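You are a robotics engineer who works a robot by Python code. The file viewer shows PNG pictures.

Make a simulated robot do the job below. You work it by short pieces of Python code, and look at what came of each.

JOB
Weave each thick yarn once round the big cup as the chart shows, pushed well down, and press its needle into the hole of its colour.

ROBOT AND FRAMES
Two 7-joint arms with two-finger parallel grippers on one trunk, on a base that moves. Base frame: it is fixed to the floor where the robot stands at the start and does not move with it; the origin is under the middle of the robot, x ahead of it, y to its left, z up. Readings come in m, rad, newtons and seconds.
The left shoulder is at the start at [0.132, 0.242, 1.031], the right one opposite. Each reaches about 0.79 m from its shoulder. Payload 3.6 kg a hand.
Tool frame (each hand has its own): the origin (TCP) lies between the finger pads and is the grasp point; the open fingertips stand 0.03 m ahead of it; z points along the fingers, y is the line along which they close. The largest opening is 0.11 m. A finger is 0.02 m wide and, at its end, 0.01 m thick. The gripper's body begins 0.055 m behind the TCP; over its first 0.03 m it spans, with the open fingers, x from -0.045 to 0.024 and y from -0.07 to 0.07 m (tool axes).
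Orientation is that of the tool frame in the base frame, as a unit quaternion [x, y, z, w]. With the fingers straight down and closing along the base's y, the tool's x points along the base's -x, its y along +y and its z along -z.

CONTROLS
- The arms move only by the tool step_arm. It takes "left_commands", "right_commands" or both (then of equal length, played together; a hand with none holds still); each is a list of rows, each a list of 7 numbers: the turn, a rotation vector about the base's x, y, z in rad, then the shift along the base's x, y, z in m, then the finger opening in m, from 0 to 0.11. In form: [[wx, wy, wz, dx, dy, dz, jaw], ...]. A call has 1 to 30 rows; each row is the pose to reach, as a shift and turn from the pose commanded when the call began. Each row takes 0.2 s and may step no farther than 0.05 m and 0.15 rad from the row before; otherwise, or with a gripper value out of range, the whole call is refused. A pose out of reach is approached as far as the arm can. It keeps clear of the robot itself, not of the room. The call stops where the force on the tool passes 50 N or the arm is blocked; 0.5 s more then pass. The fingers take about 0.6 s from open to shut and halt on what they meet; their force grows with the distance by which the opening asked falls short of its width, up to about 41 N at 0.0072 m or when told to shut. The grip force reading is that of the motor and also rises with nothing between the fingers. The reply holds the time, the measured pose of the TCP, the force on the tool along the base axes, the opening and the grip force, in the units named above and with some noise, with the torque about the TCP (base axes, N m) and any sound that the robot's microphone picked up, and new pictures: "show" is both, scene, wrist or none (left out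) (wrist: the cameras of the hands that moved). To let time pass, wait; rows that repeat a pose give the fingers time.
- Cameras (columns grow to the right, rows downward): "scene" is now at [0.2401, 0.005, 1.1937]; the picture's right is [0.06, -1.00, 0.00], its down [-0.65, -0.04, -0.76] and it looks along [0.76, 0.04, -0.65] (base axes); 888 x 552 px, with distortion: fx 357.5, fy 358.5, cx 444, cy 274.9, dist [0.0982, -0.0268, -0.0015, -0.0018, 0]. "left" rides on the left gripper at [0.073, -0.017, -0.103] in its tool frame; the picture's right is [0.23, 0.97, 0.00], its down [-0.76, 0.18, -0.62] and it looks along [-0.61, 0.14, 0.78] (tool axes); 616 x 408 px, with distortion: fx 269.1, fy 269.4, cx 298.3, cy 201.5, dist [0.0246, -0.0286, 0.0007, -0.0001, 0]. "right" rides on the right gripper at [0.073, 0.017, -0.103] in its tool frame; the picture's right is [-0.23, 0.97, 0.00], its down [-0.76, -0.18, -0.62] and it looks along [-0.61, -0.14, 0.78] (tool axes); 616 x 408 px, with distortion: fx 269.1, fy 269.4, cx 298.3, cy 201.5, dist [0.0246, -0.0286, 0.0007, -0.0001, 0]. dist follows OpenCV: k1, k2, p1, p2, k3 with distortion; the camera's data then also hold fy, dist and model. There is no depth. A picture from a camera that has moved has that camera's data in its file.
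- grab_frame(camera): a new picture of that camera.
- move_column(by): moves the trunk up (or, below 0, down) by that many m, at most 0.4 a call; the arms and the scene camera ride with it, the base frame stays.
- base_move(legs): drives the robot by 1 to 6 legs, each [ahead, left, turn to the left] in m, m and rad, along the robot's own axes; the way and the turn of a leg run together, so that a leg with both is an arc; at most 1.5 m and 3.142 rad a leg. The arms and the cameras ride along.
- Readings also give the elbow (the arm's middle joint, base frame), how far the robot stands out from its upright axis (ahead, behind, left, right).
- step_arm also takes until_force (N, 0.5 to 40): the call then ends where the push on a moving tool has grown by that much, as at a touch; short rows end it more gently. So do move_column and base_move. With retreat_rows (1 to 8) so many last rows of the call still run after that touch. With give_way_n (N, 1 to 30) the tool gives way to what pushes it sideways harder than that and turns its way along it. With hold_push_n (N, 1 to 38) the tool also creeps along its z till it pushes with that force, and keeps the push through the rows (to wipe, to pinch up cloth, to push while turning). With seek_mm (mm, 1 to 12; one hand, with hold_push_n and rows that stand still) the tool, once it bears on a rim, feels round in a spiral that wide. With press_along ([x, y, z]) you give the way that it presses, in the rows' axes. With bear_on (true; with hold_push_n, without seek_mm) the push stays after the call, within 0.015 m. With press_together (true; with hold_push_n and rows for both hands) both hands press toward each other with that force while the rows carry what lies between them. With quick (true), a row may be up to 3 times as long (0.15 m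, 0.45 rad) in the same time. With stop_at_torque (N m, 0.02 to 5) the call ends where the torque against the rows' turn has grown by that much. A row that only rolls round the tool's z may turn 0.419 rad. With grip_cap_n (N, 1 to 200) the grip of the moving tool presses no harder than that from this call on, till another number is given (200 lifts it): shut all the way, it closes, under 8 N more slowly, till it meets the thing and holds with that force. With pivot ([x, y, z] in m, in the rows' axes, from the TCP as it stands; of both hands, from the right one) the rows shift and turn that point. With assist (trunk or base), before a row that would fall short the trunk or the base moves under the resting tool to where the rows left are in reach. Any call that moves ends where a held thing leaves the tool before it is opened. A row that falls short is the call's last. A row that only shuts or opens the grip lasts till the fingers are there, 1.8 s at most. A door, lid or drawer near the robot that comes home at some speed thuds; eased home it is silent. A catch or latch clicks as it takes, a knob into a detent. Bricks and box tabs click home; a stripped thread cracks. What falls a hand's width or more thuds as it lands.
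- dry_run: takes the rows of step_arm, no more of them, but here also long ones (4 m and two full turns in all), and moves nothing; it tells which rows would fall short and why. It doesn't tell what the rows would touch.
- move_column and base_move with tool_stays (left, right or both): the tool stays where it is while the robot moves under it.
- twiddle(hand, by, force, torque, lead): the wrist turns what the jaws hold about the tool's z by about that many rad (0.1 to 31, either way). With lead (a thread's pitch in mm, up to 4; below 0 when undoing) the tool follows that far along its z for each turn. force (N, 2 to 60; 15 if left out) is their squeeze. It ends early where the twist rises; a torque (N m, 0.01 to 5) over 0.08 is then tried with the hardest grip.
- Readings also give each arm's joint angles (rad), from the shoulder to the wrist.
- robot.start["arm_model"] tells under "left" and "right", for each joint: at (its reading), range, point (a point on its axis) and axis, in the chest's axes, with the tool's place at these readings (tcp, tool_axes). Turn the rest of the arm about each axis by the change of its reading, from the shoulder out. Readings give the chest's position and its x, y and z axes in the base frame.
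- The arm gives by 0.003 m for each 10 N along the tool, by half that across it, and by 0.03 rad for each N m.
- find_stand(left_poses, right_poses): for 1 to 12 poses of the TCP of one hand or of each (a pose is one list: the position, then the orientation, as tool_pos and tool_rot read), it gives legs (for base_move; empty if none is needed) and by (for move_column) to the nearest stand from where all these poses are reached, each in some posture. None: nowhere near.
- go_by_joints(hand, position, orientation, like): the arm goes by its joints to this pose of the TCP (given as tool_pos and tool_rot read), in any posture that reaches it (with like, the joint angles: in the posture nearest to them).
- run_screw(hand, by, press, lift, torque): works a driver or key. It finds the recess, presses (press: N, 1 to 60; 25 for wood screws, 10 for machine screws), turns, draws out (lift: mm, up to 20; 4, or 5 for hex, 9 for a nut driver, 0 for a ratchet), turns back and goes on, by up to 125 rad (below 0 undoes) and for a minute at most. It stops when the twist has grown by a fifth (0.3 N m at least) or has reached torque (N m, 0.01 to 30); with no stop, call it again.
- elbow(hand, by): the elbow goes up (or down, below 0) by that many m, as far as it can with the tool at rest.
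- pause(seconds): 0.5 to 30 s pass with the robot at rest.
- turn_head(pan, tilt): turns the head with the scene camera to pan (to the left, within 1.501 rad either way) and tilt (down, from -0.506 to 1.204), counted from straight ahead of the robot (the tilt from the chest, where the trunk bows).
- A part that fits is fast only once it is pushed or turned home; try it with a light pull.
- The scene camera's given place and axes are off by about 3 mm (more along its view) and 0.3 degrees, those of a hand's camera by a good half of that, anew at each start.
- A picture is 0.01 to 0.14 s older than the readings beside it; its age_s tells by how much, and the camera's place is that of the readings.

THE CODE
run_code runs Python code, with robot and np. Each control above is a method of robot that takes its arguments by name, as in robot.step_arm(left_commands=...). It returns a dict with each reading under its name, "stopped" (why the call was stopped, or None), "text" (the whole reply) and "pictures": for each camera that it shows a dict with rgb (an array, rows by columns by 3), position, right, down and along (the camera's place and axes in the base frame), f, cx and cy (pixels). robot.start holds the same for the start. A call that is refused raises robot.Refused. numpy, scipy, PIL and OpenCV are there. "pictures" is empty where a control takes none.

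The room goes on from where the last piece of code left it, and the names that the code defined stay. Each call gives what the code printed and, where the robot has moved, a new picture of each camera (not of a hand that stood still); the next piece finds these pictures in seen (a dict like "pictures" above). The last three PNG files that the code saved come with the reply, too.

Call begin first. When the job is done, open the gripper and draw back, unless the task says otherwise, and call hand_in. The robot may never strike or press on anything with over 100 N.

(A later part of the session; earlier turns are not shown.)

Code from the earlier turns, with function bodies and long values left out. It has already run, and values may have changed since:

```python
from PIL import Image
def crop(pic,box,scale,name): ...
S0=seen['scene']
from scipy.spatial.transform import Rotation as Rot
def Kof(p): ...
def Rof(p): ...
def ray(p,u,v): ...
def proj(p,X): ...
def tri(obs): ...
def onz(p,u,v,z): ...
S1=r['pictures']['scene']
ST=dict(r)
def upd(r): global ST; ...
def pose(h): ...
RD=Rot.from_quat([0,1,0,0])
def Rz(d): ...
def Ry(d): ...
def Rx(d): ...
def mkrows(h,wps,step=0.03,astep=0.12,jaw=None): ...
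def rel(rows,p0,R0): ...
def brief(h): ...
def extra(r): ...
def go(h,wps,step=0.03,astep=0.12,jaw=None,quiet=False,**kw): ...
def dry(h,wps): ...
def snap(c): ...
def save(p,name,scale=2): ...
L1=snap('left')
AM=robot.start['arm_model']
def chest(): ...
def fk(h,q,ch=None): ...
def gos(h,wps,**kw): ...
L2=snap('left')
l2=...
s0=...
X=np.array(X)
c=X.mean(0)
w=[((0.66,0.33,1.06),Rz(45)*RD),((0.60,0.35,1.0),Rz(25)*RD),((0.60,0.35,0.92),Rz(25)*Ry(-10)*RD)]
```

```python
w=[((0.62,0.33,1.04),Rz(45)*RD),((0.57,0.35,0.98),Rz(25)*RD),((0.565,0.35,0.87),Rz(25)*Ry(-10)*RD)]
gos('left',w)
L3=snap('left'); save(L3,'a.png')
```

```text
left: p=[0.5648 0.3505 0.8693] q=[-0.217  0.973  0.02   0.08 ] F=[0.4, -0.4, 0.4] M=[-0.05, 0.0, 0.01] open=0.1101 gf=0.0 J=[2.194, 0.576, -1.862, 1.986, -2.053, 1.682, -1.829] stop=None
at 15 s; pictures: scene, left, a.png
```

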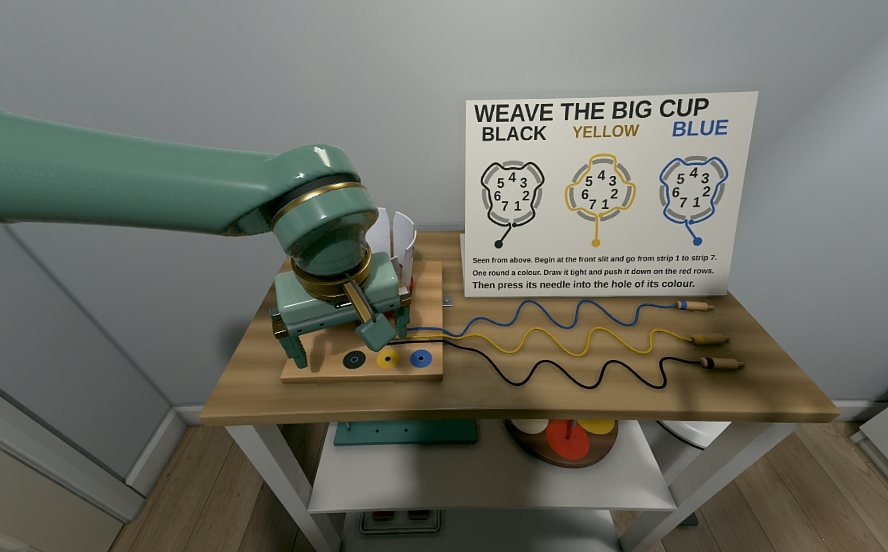

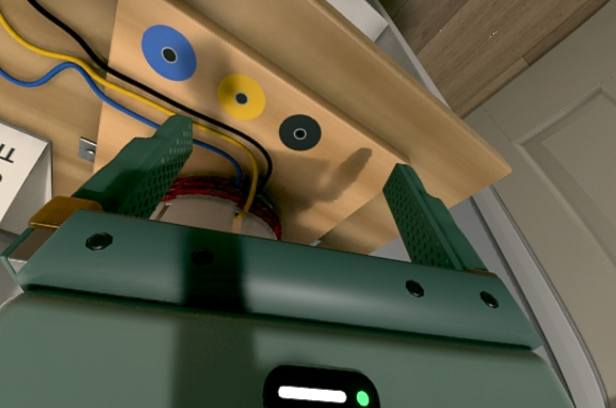

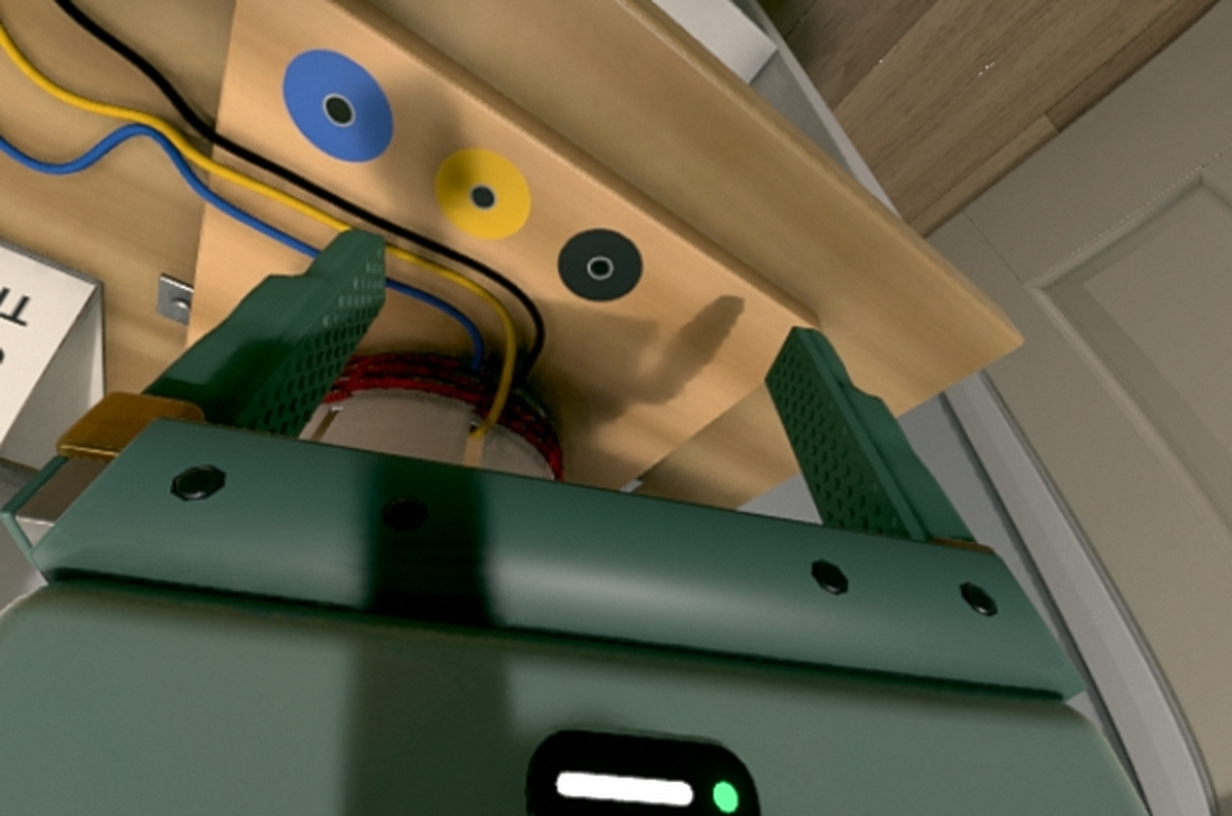

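```python
w=[((0.58,0.35,0.885),Rz(10)*Ry(-42)*RD)]
gos('left',w)
L4=snap('left'); save(L4,'a.png')
crop(L4,(180,40,400,220),6,'b.png')
```

```text
left: p=[0.5802 0.35   0.884 ] q=[-0.079  0.929  0.029  0.361] F=[0.6, 0.3, -0.1] M=[0.04, -0.03, -0.01] open=0.1101 gf=0.1 J=[2.335, 0.513, -2.072, 2.283, -2.663, 1.669, -1.6] stop=None
at 16 s; pictures: scene, left, a.png, b.png
```

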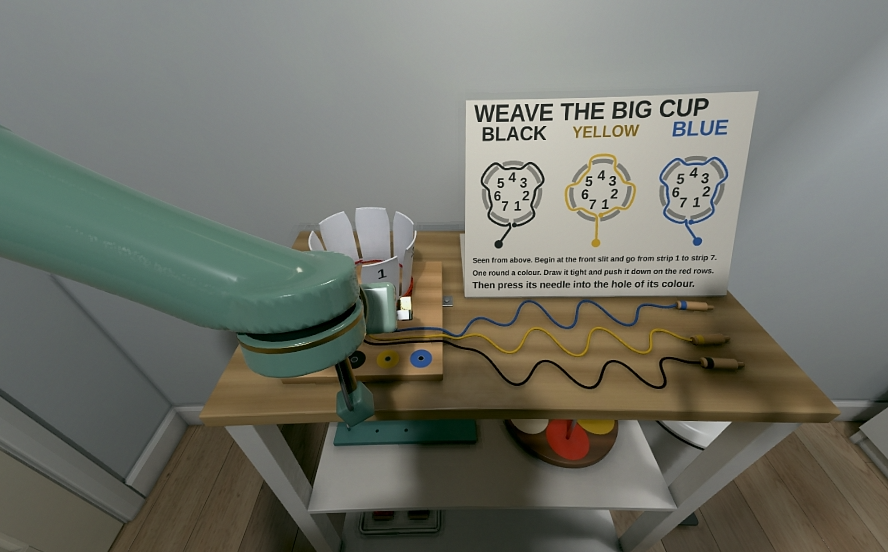

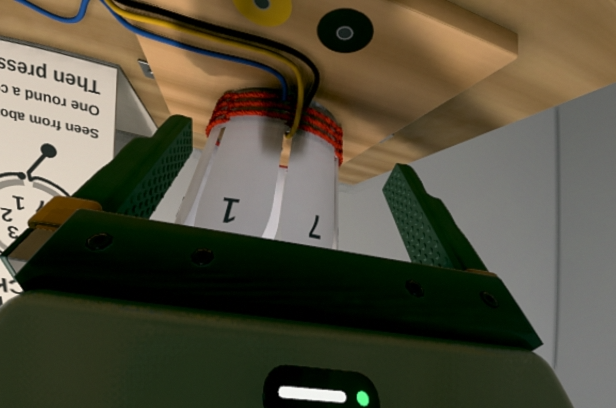

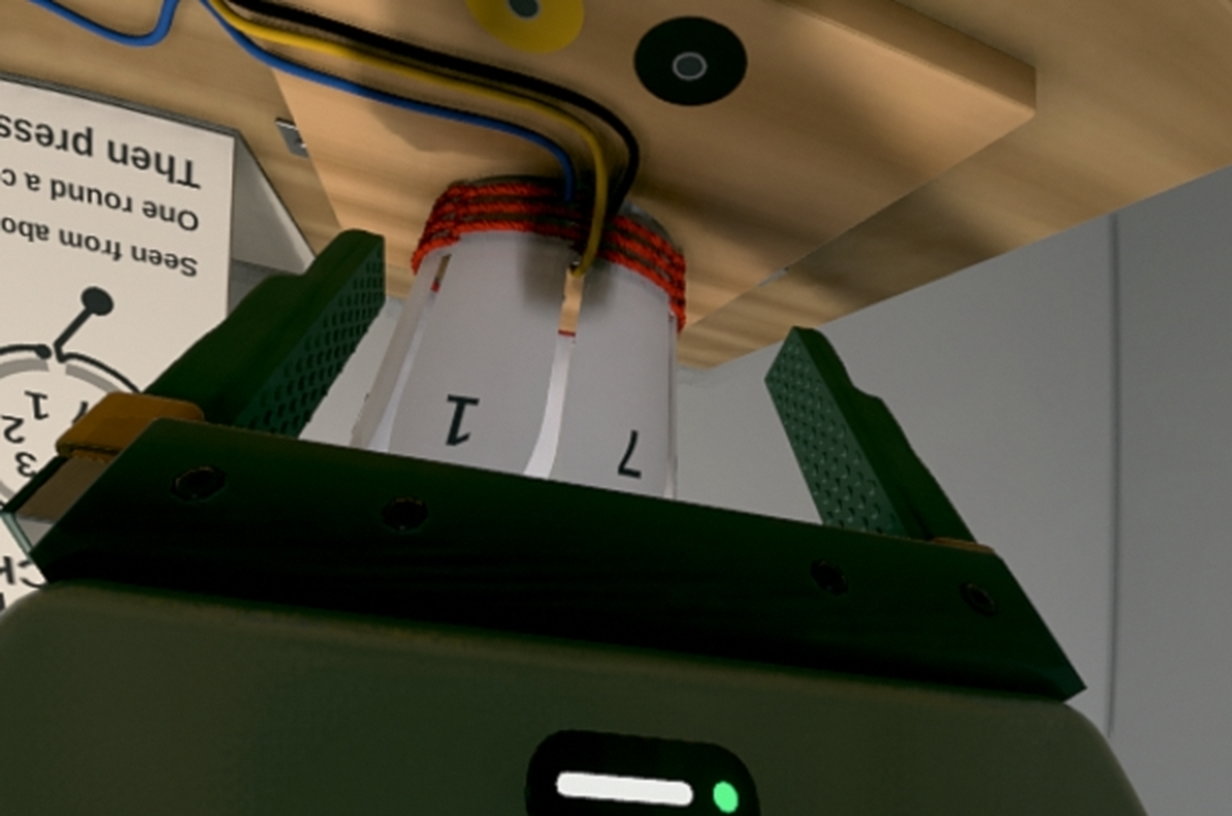

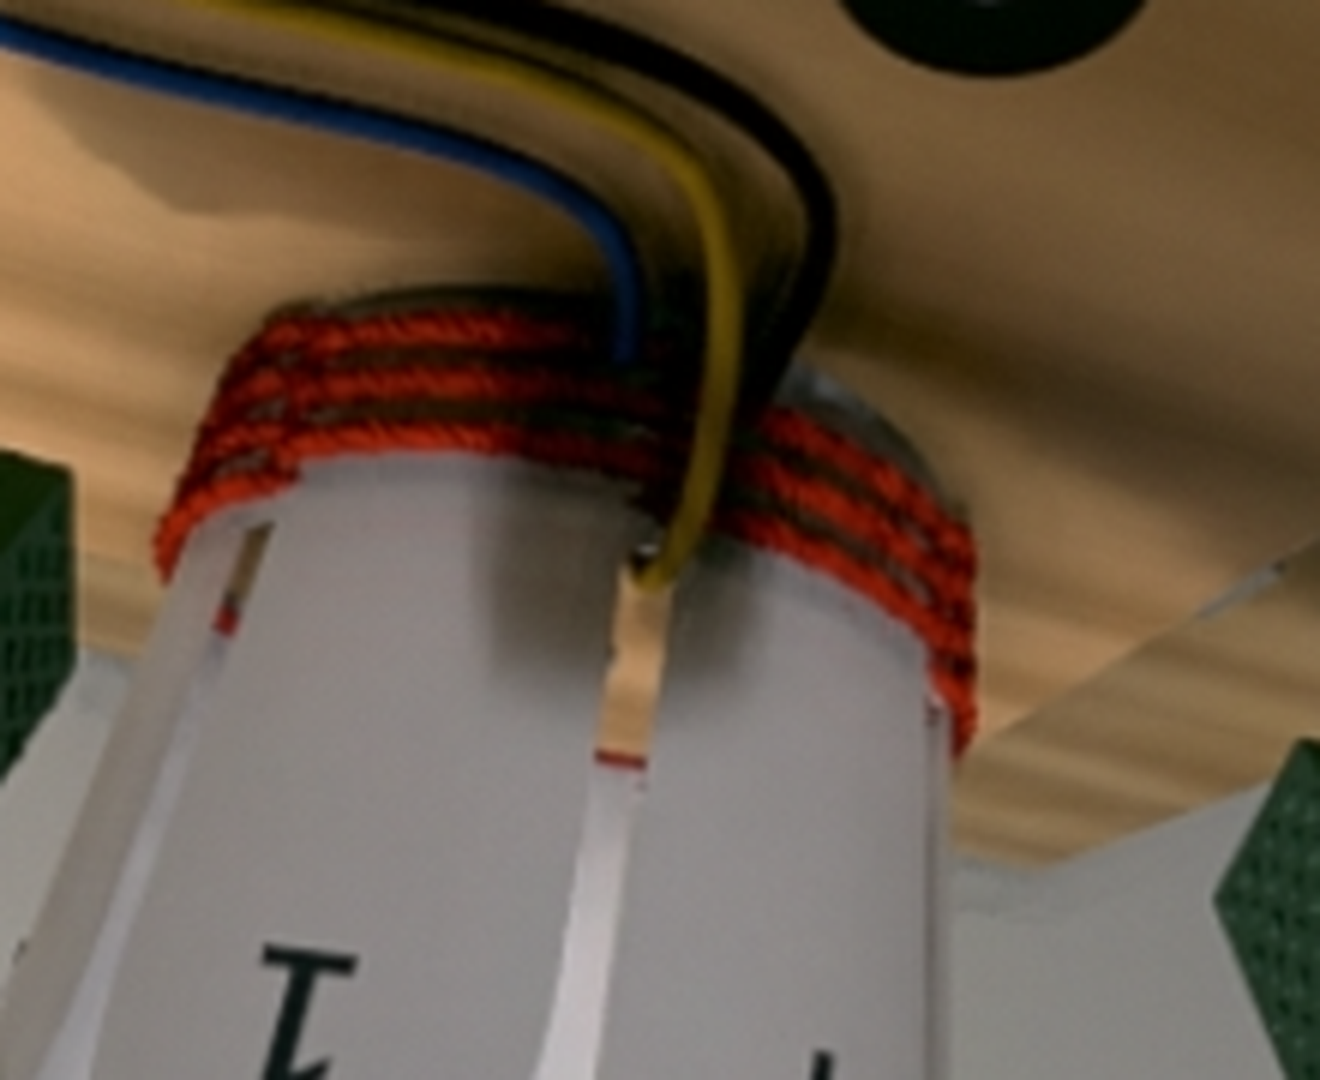

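```python
def c2(p,u,v): return (p,u/2-.5,v/2-.5)
def cc(p,box,s,u,v): return (p,box[0]+u/s-.5,box[1]+v/s-.5)
C=np.array([0.705,0.361])
def cyl(x): return np.array([np.hypot(*(x[:2]-C)),np.degrees(np.arctan2(x[1]-C[1],x[0]-C[0]))%360,x[2]])
for n,o in dict(blue=[cc(S0,(120,170),5,587,600),cc(L4,(180,40),6,625,362),c2(L3,478,370)],
 yel=[cc(S0,(120,170),5,538,525),cc(L4,(180,40),6,645,585),c2(L3,478,435)],
 slit12=[cc(S0,(120,170),5,729,487),cc(L4,(180,40),6,262,525)],
 K=[c2(L3,600,267),c2(L4,689,66),c2(L2,790,209),c2(L1,553,197)],
 Y=[c2(L3,483,197),c2(L4,524,6),c2(L2,821,128),c2(L1,493,186)],
 B=[c2(L3,339,109),c2(L2,858,31),c2(L1,431,174)]).items():
    x,e=tri(o);print(n,x,cyl(x),e)
print(tri([c2(L3,1023,342),c2(L1,796,148),(S1,196,416.5)]))
w=[((0.55,0.36,1.0),Rz(20)*Ry(-20)*RD),((0.50,0.50,1.10),Rz(45)*RD)]
gos('left',w)
S2=snap('scene')
crop(S2,(280,190,560,400),5,'a.png');crop(S2,(480,270,780,410),5,'b.png')
```

```text
blue [0.6363 0.3465 0.8109] [  0.0702 191.8844   0.8109] [array([-0.6, -1.2]), array([ 0.7, -1.6]), array([-0.7, -1.4])]
yel [0.642  0.3547 0.8351] [  0.0633 185.6694   0.8351] [array([-0.7, -1. ]), array([ 0.4, -0.9]), array([-0.7, -1.5])]
slit12 [0.6659 0.3097 0.8317] [  0.0645 232.6501   0.8317] [array([-0.3, -0.4]), array([-0.3, -1. ])]
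K [0.5785 0.3607 0.7969] [  0.1265 180.1293   0.7969] [array([-0.2, -0.2]), array([ 0.5, -0.8]), array([ 1.1, -0.6]), array([0.5, 1. ])]
Y [0.5818 0.3162 0.7971] [  0.1311 199.998    0.7971] [array([-0.3, -0.2]), array([ 0.1, -1. ]), array([ 1.1, -0.6]), array([0.6, 0.9])]
B [0.5848 0.2712 0.7963] [  0.15   216.7472   0.7963] [array([-0.5, -1. ]), array([ 0.9, -0.7]), array([0.7, 0.7])]
(array([0.5021, 0.5291, 0.7788]), [array([ 1.2, -1.3]), array([0.6, 0.2]), array([ 1.2, -1. ])])
left: p=[0.5007 0.5015 1.1013] q=[-0.384  0.923 -0.001 -0.003] F=[0.4, 0.3, 0.2] M=[0.03, -0.01, -0.03] open=0.1101 gf=0.0 J=[2.817, 0.941, -1.908, 1.827, -1.824, 2.365, -2.353] stop=None
at 19 s; pictures: scene, left, a.png, b.png
```

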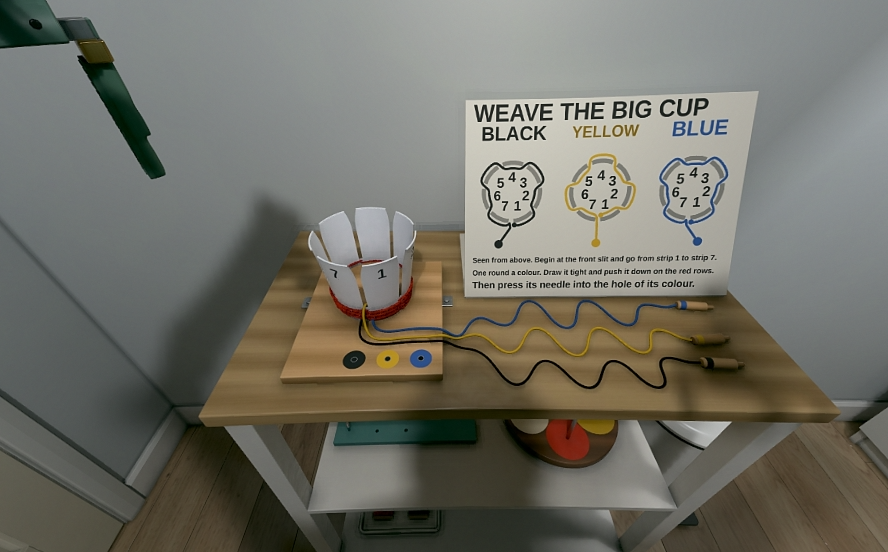

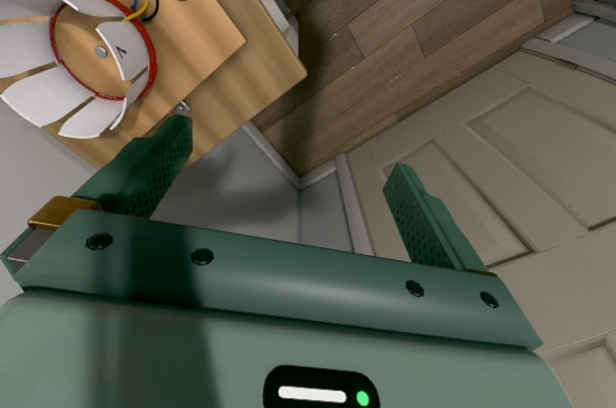

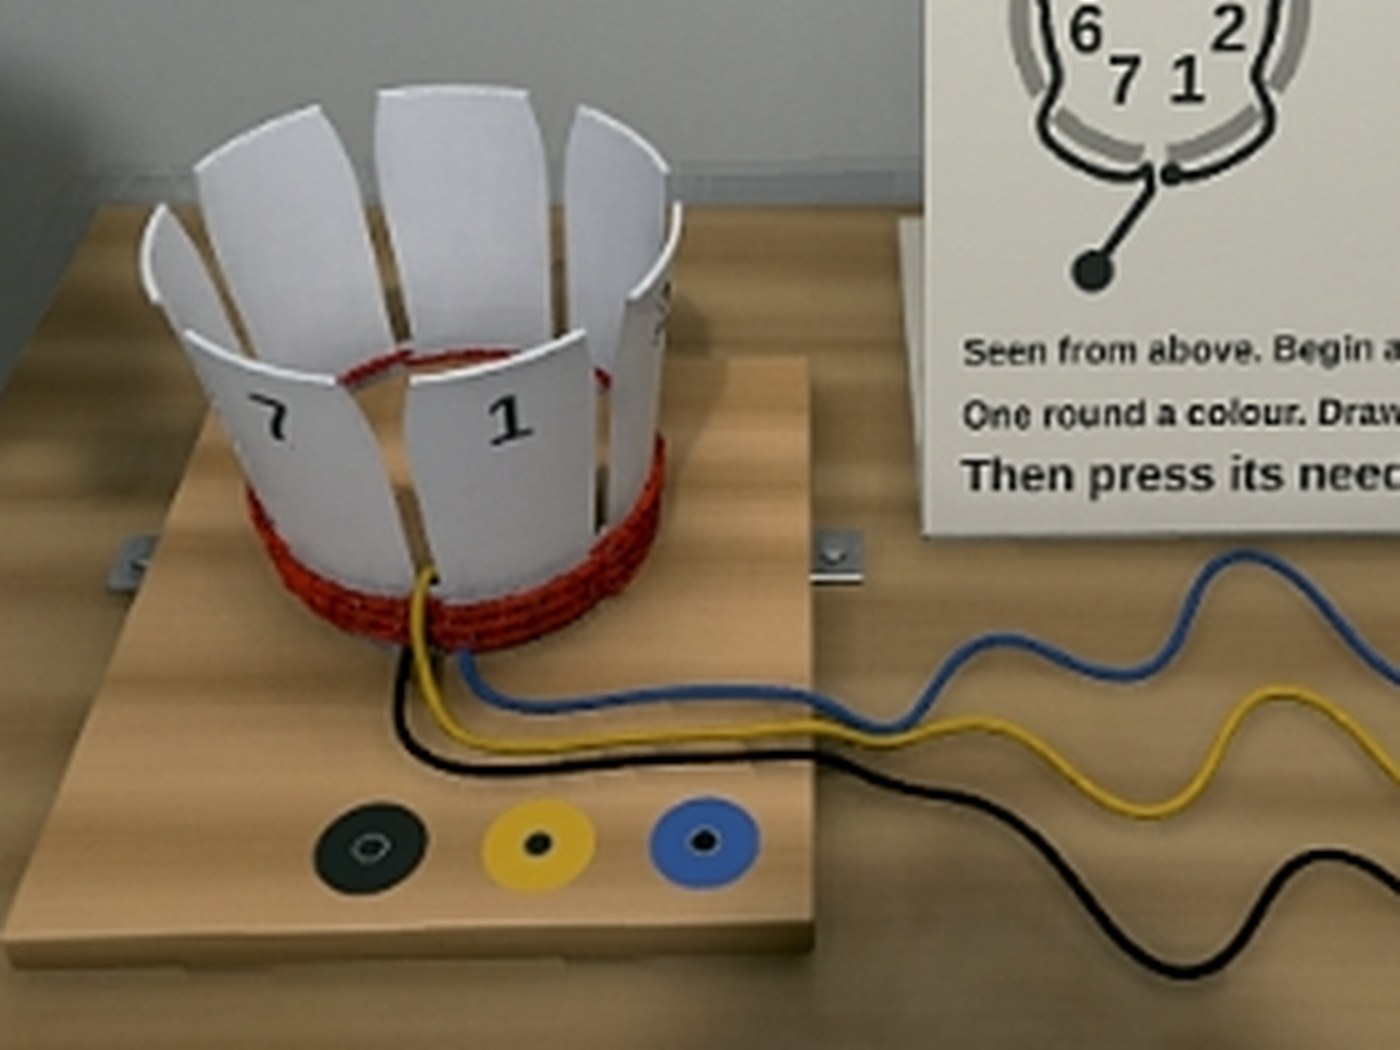

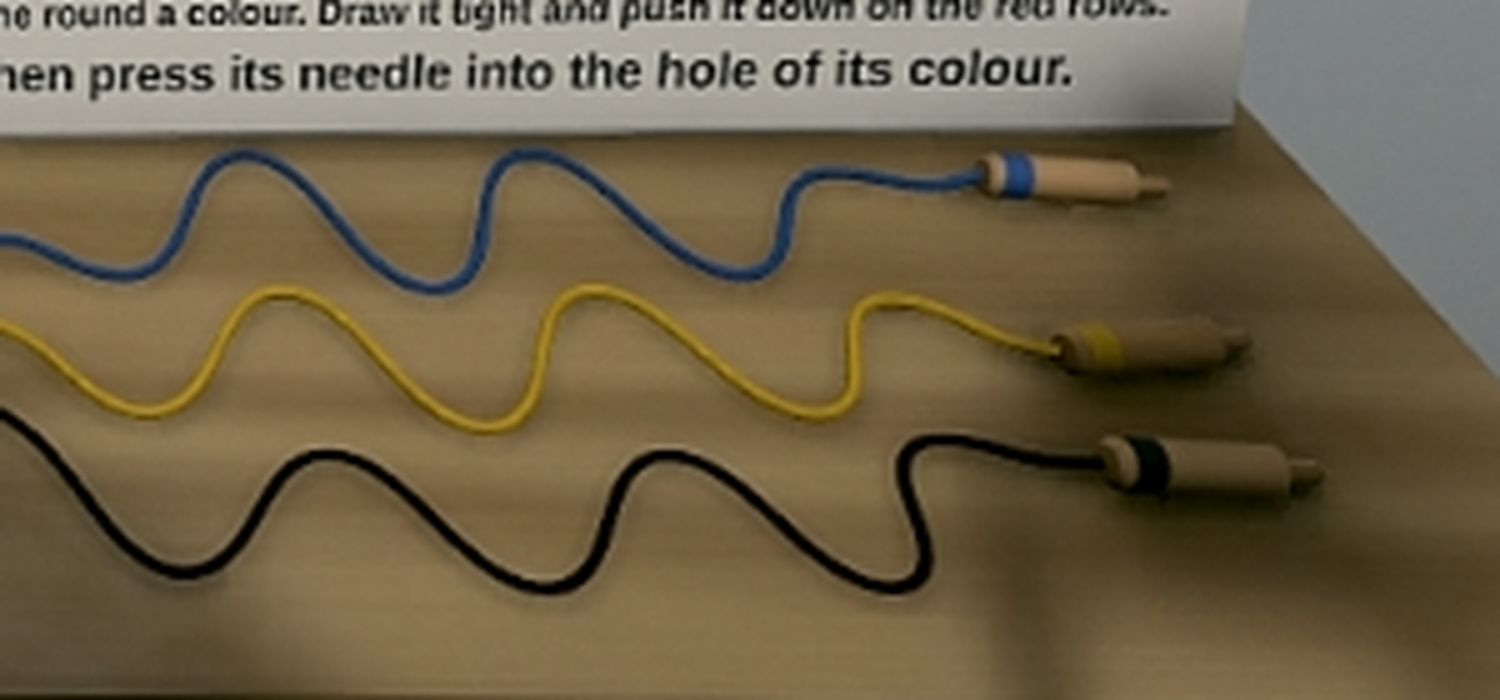

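```python
def tr(box,pts,z): return [onz(*cc(S2,box,5,u,v),z) for u,v in pts]
A=(280,190);B=(480,270)
Y={}
Y['K']=[np.array([0.640,0.358,0.83])]+tr(A,[(405,740),(440,763),(500,771),(600,764),(700,757),(815,756)],0.799)+tr(A,[(920,793),(980,803),(1040,845),(1100,910),(1150,962),(1190,972),(1230,950),(1280,880)],0.781)+tr(B,[(325,455),(380,470),(440,525),(500,575),(550,590),(590,565),(615,500),(640,462),(670,455),(720,472),(780,520),(840,570),(895,590),(925,570),(918,520),(903,470),(920,445),(960,440),(1030,457)],0.781)+tr(B,[(1105,463)],0.787)
Y['Y']=[np.array([0.655,0.355,0.83]),np.array([0.640,0.355,0.835])]+tr(A,[(445,725),(480,745),(540,746),(700,735),(815,728)],0.799)+tr(A,[(890,740),(940,730),(990,724),(1040,745),(1100,795),(1150,812),(1195,790),(1230,725),(1260,696)],0.781)+tr(B,[(285,291),(330,310),(390,370),(440,415),(490,430),(525,408),(545,340),(565,298),(600,290),(650,310),(710,360),(770,403),(820,415),(850,395),(855,330),(870,303),(910,300),(970,323)],0.781)+tr(B,[(1060,352)],0.787)
Y['B']=[np.array([0.640,0.35,0.83])]+tr(A,[(485,692),(530,708),(600,703),(700,692),(815,697)],0.799)+tr(A,[(885,728),(920,712),(960,655),(1000,638),(1060,657),(1120,677),(1165,660),(1200,585),(1240,554)],0.781)+tr(B,[(290,175),(350,240),(400,282),(440,290),(475,265),(488,195),(505,160),(540,155),(590,180),(660,235),(720,273),(760,273),(785,245),(795,190),(830,173),(900,181)],0.781)+tr(B,[(985,177)],0.787)
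for k,v in Y.items():
    v=np.array(v);print(k,np.linalg.norm(np.diff(v,axis=0),axis=1).sum(),v[-1])
for n,p in dict(K=[(1112,463),(1285,470),(1322,473)],Y=[(1065,351),(1220,341),(1250,340)],B=[(988,176),(1135,184),(1170,187)]).items():
    print(n,tr(B,p,0.787))
for n,a,b in [('chartTL',(329.5,84.5),(466,100)),('chartTR',(592.5,83),(758,91.5)),('chartBL',(342,271),(465,296)),('chartBR',(579,270),(726,295))]:
    print(n,tri([(S0,*a),(S2,*b)]))
print('tableBL',onz(S2,299.5,231,0.779),'tableFL',onz(S2,199.5,417,0.779),'tableFR',onz(S2,838,414,0.779))
for u,v in [(175,423),(200,424),(840,420),(880,420),(140,497)]: print(onz(S2,u,v,0))
```

```text
K 0.6380248820810225 [ 0.6083 -0.1003  0.787 ]
Y 0.664657687157764 [ 0.6461 -0.1062  0.787 ]
B 0.662598732500417 [ 0.7158 -0.1156  0.787 ]
K [array([ 0.6085, -0.102 ,  0.787 ]), array([ 0.6097, -0.1444,  0.787 ]), array([ 0.6094, -0.1531,  0.787 ])]
Y [array([ 0.6465, -0.1077,  0.787 ]), array([ 0.6533, -0.151 ,  0.787 ]), array([ 0.6543, -0.1592,  0.787 ])]
B [array([ 0.7163, -0.1167,  0.787 ]), array([ 0.7155, -0.1583,  0.787 ]), array([ 0.7149, -0.1679,  0.787 ])]
chartTL (array([0.8727, 0.2245, 1.0404]), [array([-0. , -0.3]), array([-0.1,  0.4])])
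chartTR (array([ 0.8981, -0.193 ,  1.0412]), [array([ 0. , -0.1]), array([-0. ,  0.1])])
chartBL (array([0.7188, 0.2139, 0.7837]), [array([ 0.1, -0.2]), array([-0.1,  0.2])])
chartBR (array([ 0.7509, -0.2068,  0.7798]), [array([ 0. , -0.2]), array([-0. ,  0.2])])
tableBL [0.8981 0.5571 0.779 ] tableFL [0.5003 0.5277 0.779 ] tableFR [ 0.5511 -0.2265  0.779 ]
[0.8731 1.1594 0.    ]
[0.8717 1.0768 0.    ]
[ 1.019  -1.0551  0.    ]
[ 1.0285 -1.1827  0.    ]
[0.6583 1.1176 0.    ]
at 19 s; pictures: none, as the robot has not moved
```

```python
def saver(p,box,scale,name,gamma=0.6,rot=180):
    im=(255*(p['rgb']/255.)**gamma).astype(np.uint8)
    im=Image.fromarray(im).crop(box); im=im.resize((int(im.width*scale),int(im.height*scale)),Image.LANCZOS).rotate(rot); im.save(name)
w=[((0.55,0.36,1.0),Rz(30)*Ry(-20)*RD),((0.60,0.31,0.94),Rz(40)*Ry(-20)*RD),((0.615,0.315,0.875),Rz(40)*Ry(-20)*RD)]
print(dry('left',w))
w=[((0.55,0.36,1.0),Rz(30)*Ry(-20)*RD),((0.575,0.30,0.94),Rz(40)*Ry(-35)*RD),((0.585,0.305,0.86),Rz(40)*Ry(-35)*RD)]
gos('left',w,until_force=5)
L5=snap('left'); print(proj(L5,[0.64,0.355,0.83]))
u,v=proj(L5,[0.64,0.355,0.825])[0].astype(int)
saver(L5,(u-60,v-50,u+60,v+50),9,'a.png')
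```

```text
every row is in reach
left: p=[0.5852 0.3023 0.8606] q=[-0.326  0.896  0.107  0.282] F=[-0.6, -0.2, -0.8] M=[0.03, 0.04, -0.02] open=0.1101 gf=0.1 J=[2.257, 0.192, -2.009, 1.908, -2.377, 1.897, -1.368] stop=None
[[290.6161 183.8518]]
at 34 s; pictures: scene, left, a.png
```

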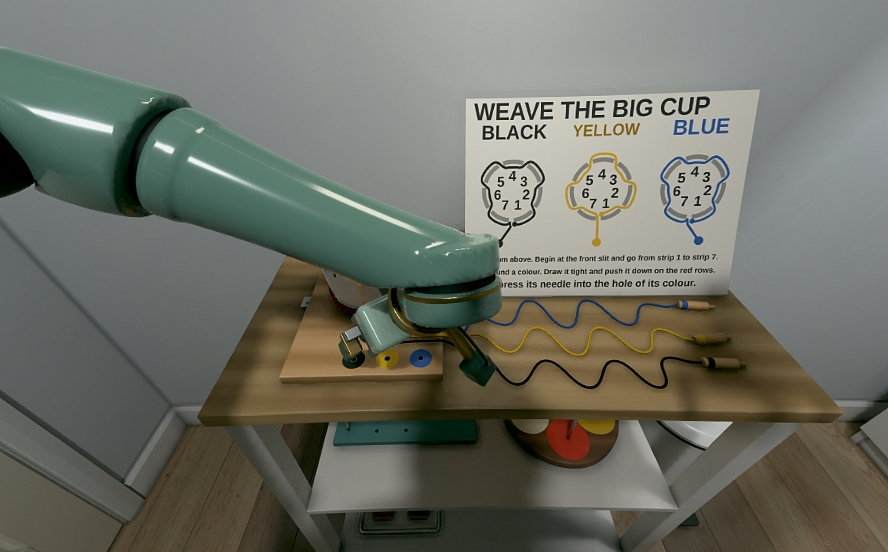

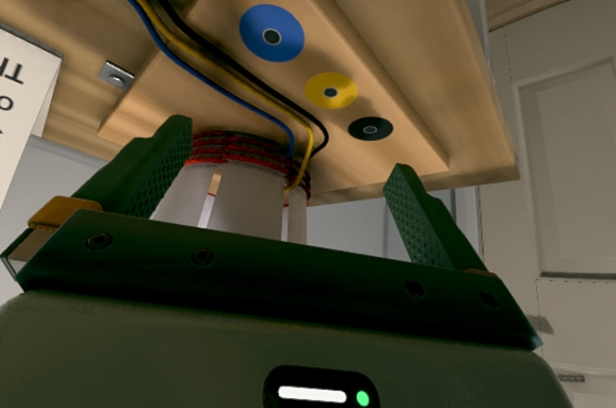

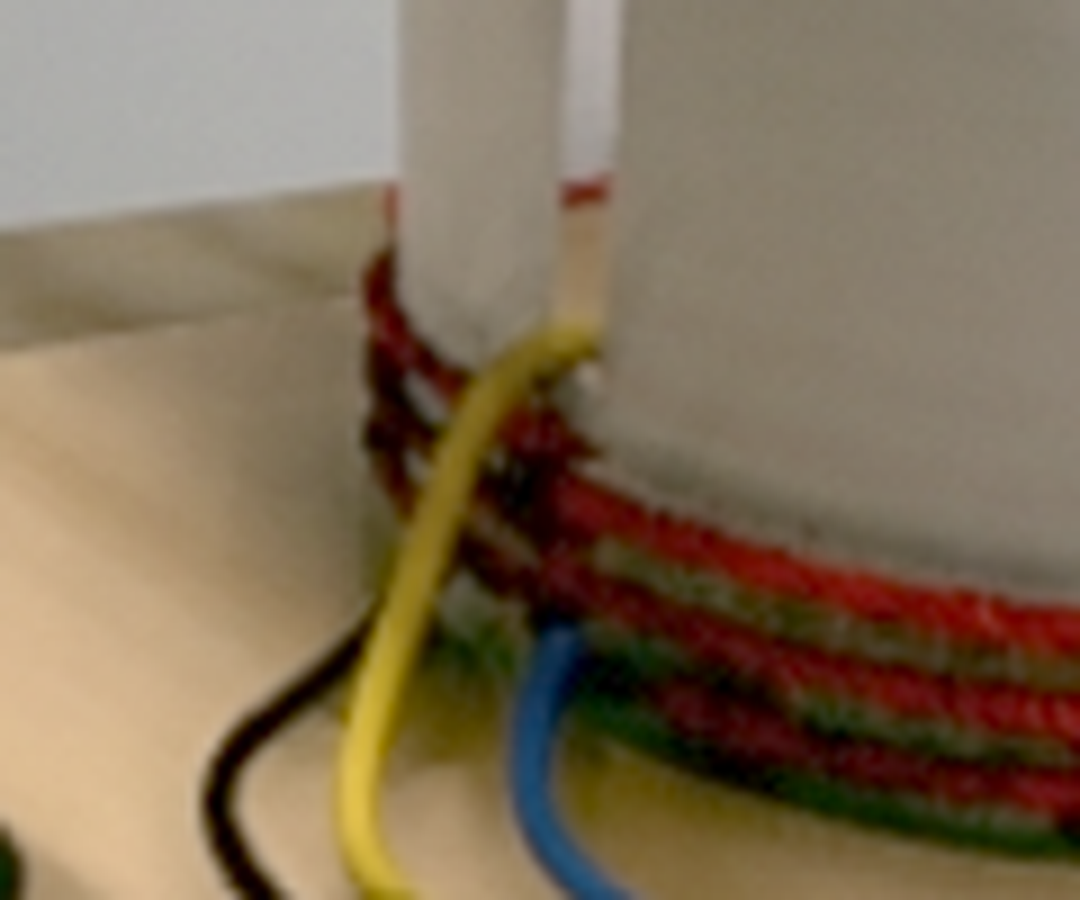

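```python
w=[((0.565,0.30,0.95),Rz(40)*Ry(-30)*RD),((0.45,0.35,1.08),Rz(80)*RD)]
gos('left',w)
gos('right',[((0.33,-0.15,1.10),Rz(-70)*RD)])
r=upd(robot.move_column(by=0.10));print(r['text'])
r=upd(robot.base_move(legs=[[0.09,-0.11,0.0]]));print(r['text'])
r=upd(robot.turn_head(pan=0.1,tilt=0.9));print(r['pictures']['scene']['position'])
```

```text
left: p=[0.4494 0.3529 1.0806] q=[-0.643  0.766  0.001  0.002] F=[0.6, 0.5, -0.6] M=[0.0, 0.02, -0.03] open=0.1101 gf=0.1 J=[2.475, 0.649, -1.428, 2.005, -1.731, 2.258, -1.087] stop=None
NOT MOVED: right hand would fall short: row 2, 3 (row 2: joint 1, 6 at its end (1 is at the shoulder); short by 0.017 m and 0.175 rad; another posture of the arm reaches the last pose; with assist the robot looks for a place from which the rows are in reach)
t: 38.4
left_tool_pos: [0.4506, 0.352, 1.1788]
left_tool_rot: [-0.643, 0.766, 0.003, 0.002]
left_ft_force: [0.0, -0.3, -0.7]
left_moment: [-0.01, 0.02, 0.0]
left_opening: 0.1101
left_gripper_force: 0.1
left_joint angles: [2.388, 0.613, -1.548, 1.873, -1.749, 2.215, -1.201]
left_elbow: [0.3589, 0.6173, 1.2955]
right_tool_pos: [0.3912, -0.0557, 1.1941]
right_tool_rot: [-0.001, 1.0, 0.0, 0.001]
right_ft_force: [1.0, -0.4, -0.1]
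right_moment: [0.01, 0.02, 0.01]
right_opening: 0.1097
right_gripper_force: 0.2
right_joint angles: [2.606, 1.075, -1.644, 2.08, -1.861, 2.508, -3.009]
right_elbow: [0.2539, -0.2815, 1.2667]
trunk travel left (down, up): [-0.254, 0.509]
robot x, y, heading: [0.0471, 0.2218, 0.005]
stands out: [0.472, 0.303, 0.457, 0.568]
chest position: [0.1199, 0.2198, 1.1407]
chest axes: [[0.9811, -0.0015, -0.1935], [0.0016, 1.0, 0.0001], [0.1935, -0.0004, 0.9811]]
head pan, tilt: [0.059, 0.707]
t: 40.4
left_tool_pos: [0.5393, 0.2394, 1.1804]
left_tool_rot: [-0.643, 0.766, 0.002, 0.002]
left_ft_force: [-0.1, -0.3, 0.0]
left_moment: [0.03, -0.01, 0.0]
left_opening: 0.1101
left_gripper_force: 0.2
left_joint angles: [2.389, 0.613, -1.546, 1.873, -1.749, 2.217, -1.203]
left_elbow: [0.4494, 0.5034, 1.299]
right_tool_pos: [0.4803, -0.1698, 1.1955]
right_tool_rot: [0.0, 1.0, 0.0, 0.0]
right_ft_force: [-0.4, -0.1, 0.2]
right_moment: [-0.02, -0.02, 0.02]
right_opening: 0.1097
right_gripper_force: 0.0
right_joint angles: [2.608, 1.075, -1.646, 2.079, -1.861, 2.512, -3.011]
right_elbow: [0.3489, -0.398, 1.2651]
trunk travel left (down, up): [-0.254, 0.509]
robot x, y, heading: [0.1415, 0.1065, -0.001]
stands out: [0.471, 0.308, 0.457, 0.569]
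chest position: [0.2088, 0.1069, 1.1412]
chest axes: [[0.9813, -0.0015, -0.1926], [0.0016, 1.0, 0.0004], [0.1926, -0.0007, 0.9813]]
head pan, tilt: [0.059, 0.707]
[0.3148 0.1146 1.2868]
at 42 s; pictures: scene, right, left
```

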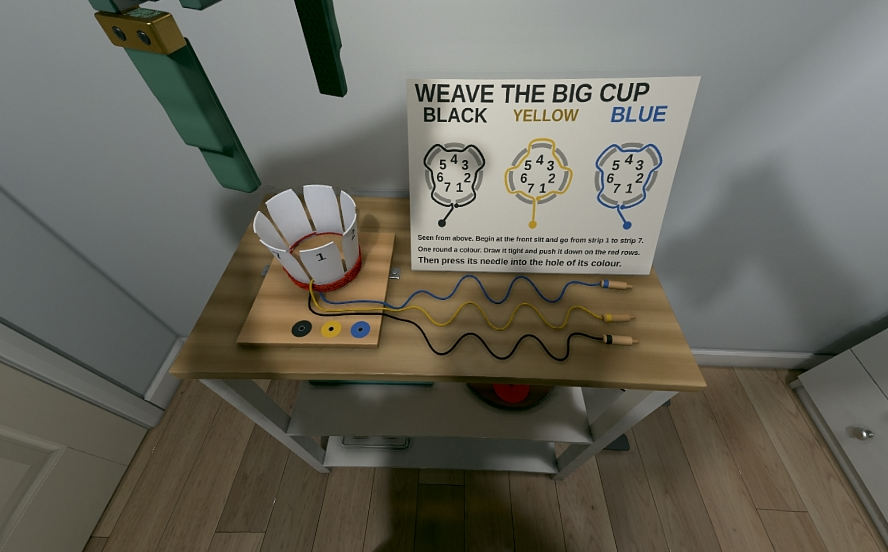

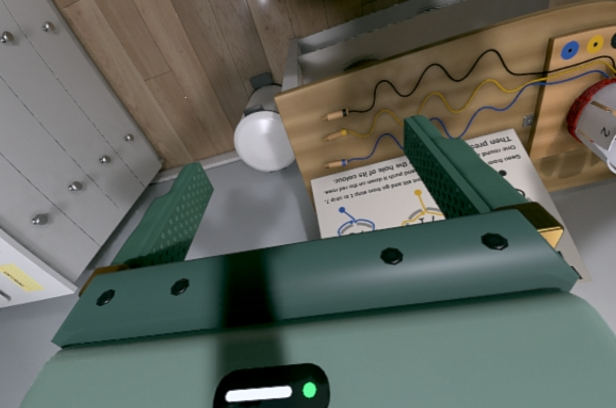

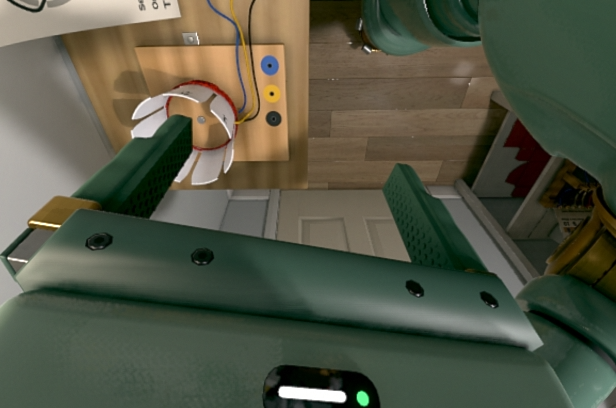

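```python
print(proj(seen['scene'],[[0.5785,0.3607,0.797],[0.5818,0.3162,0.797],[0.5848,0.2712,0.797]]))
gos('right',[((0.50,-0.30,1.12),Rz(-40)*RD),((0.45,-0.42,1.08),Rz(-120)*RD)])
def Rtool(heading,pitch,roll=0):
    # tool z points along heading (deg, about base z), pitched down by pitch; roll 0: camera above
    h=np.radians(heading);p=np.radians(pitch)
    z=np.array([np.cos(h)*np.cos(p),np.sin(h)*np.cos(p),-np.sin(p)])
    x=np.array([np.cos(h)*np.sin(p),np.sin(h)*np.sin(p),np.cos(p)])
    return Rot.from_matrix(np.array([x,np.cross(z,x),z]).T)*Rz(roll)
w=[((0.58,0.10,1.05),Rtool(-90,70)),((0.62,-0.08,0.90),Rtool(-90,50))]
gos('left',w,jaw=0.11)
N1=snap('left'); save(N1,'a.png')
```

```text
[[302.0698 326.5179]
 [331.4265 326.8745]
 [360.7324 327.4669]]
['right hand out of reach, approached as far as the arm can: row 11 (row 11: joint 6 at its end (1 is at the shoulder); short by 0.009 m and 0.087 rad)']
right: p=[ 0.4835 -0.3409  1.1071] q=[ 0.56   0.828  0.001 -0.001] F=[0.7, 0.3, 0.2] M=[0.01, -0.02, -0.01] open=0.1097 gf=0.1 J=[2.648, 1.566, -1.897, 2.039, -2.59, 2.868, -2.71] stop=None
left: p=[ 0.6229 -0.0801  0.9011] q=[-0.663  0.665 -0.243 -0.244] F=[0.3, 0.2, -0.5] M=[0.05, 0.0, 0.02] open=0.1101 gf=0.1 J=[1.445, -0.01, -1.449, 1.342, -2.011, 1.101, -0.606] stop=None
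at 48 s; pictures: scene, right, left, a.png
```

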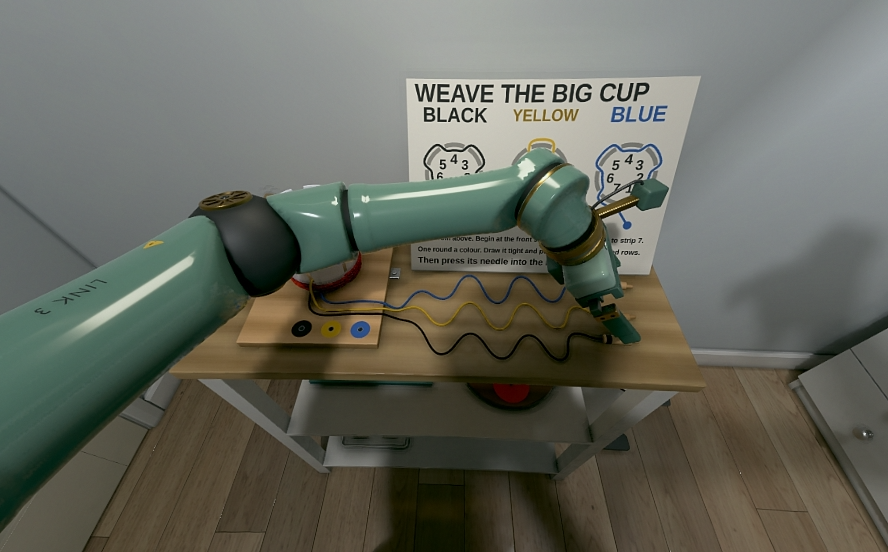

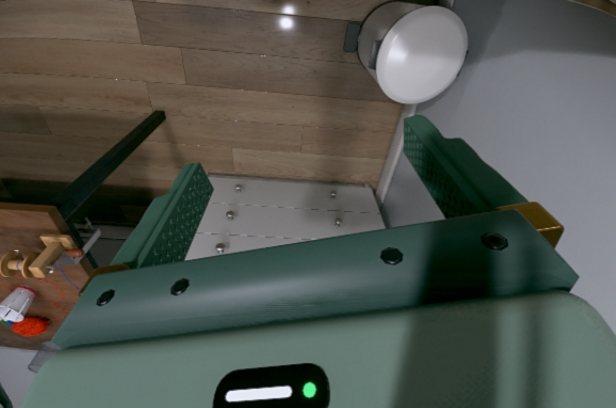

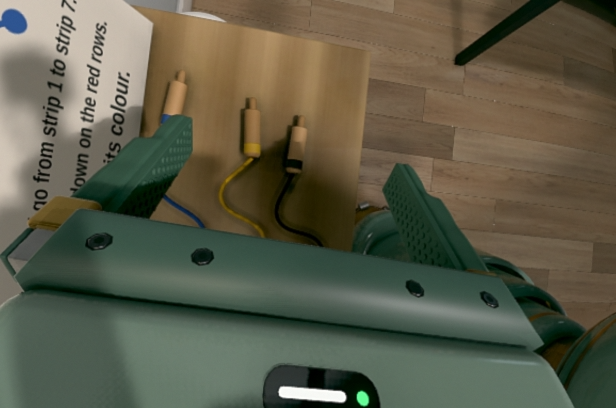

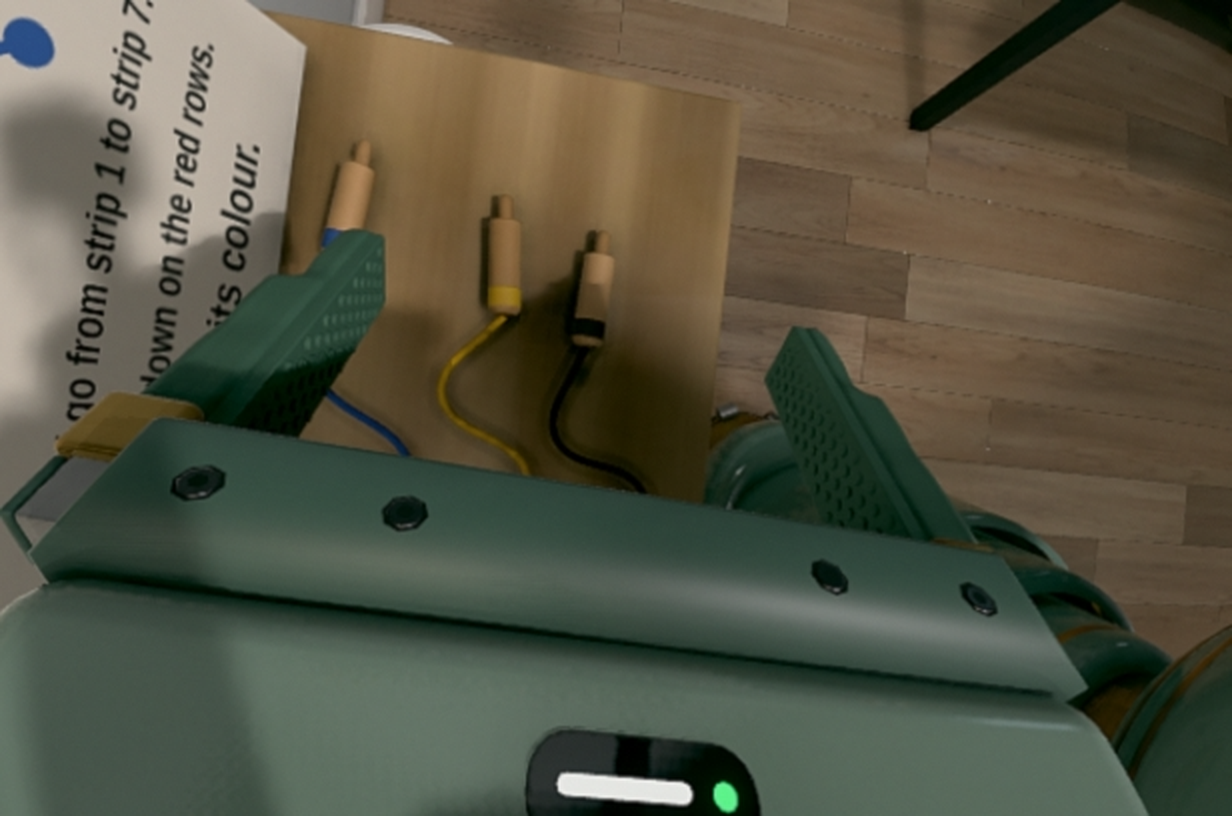

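```python
w=[((0.66,-0.15,0.89),Rtool(-90,75))]
gos('left',w)
N2=snap('left')
saver(N1,(150,50,330,200),6,'a.png',gamma=0.8,rot=0)
u,v=proj(N2,[0.66,-0.135,0.787])[0].astype(int);print(u,v)
bN2=(u-120,max(0,v-75),u+120,v+75);print(bN2)
saver(N2,bN2,6,'b.png',gamma=0.8,rot=0)
```

```text
NOT MOVED: left hand would fall short: row 1 (row 1: joint 2 at its end (1 is at the shoulder); short by 0.027 m and 0.14 rad; no clear posture reaches the last pose from here; it does with the base 0.0 m ahead and -0.1 to the left; it does with the tool turned by [-0.367, -0.367, 0.087] rad about the base axes; with assist the robot looks for a place from which the rows are in reach)
248 128
(np.int64(128), np.int64(53), np.int64(368), np.int64(203))
at 48 s; pictures: scene, a.png, b.png
```

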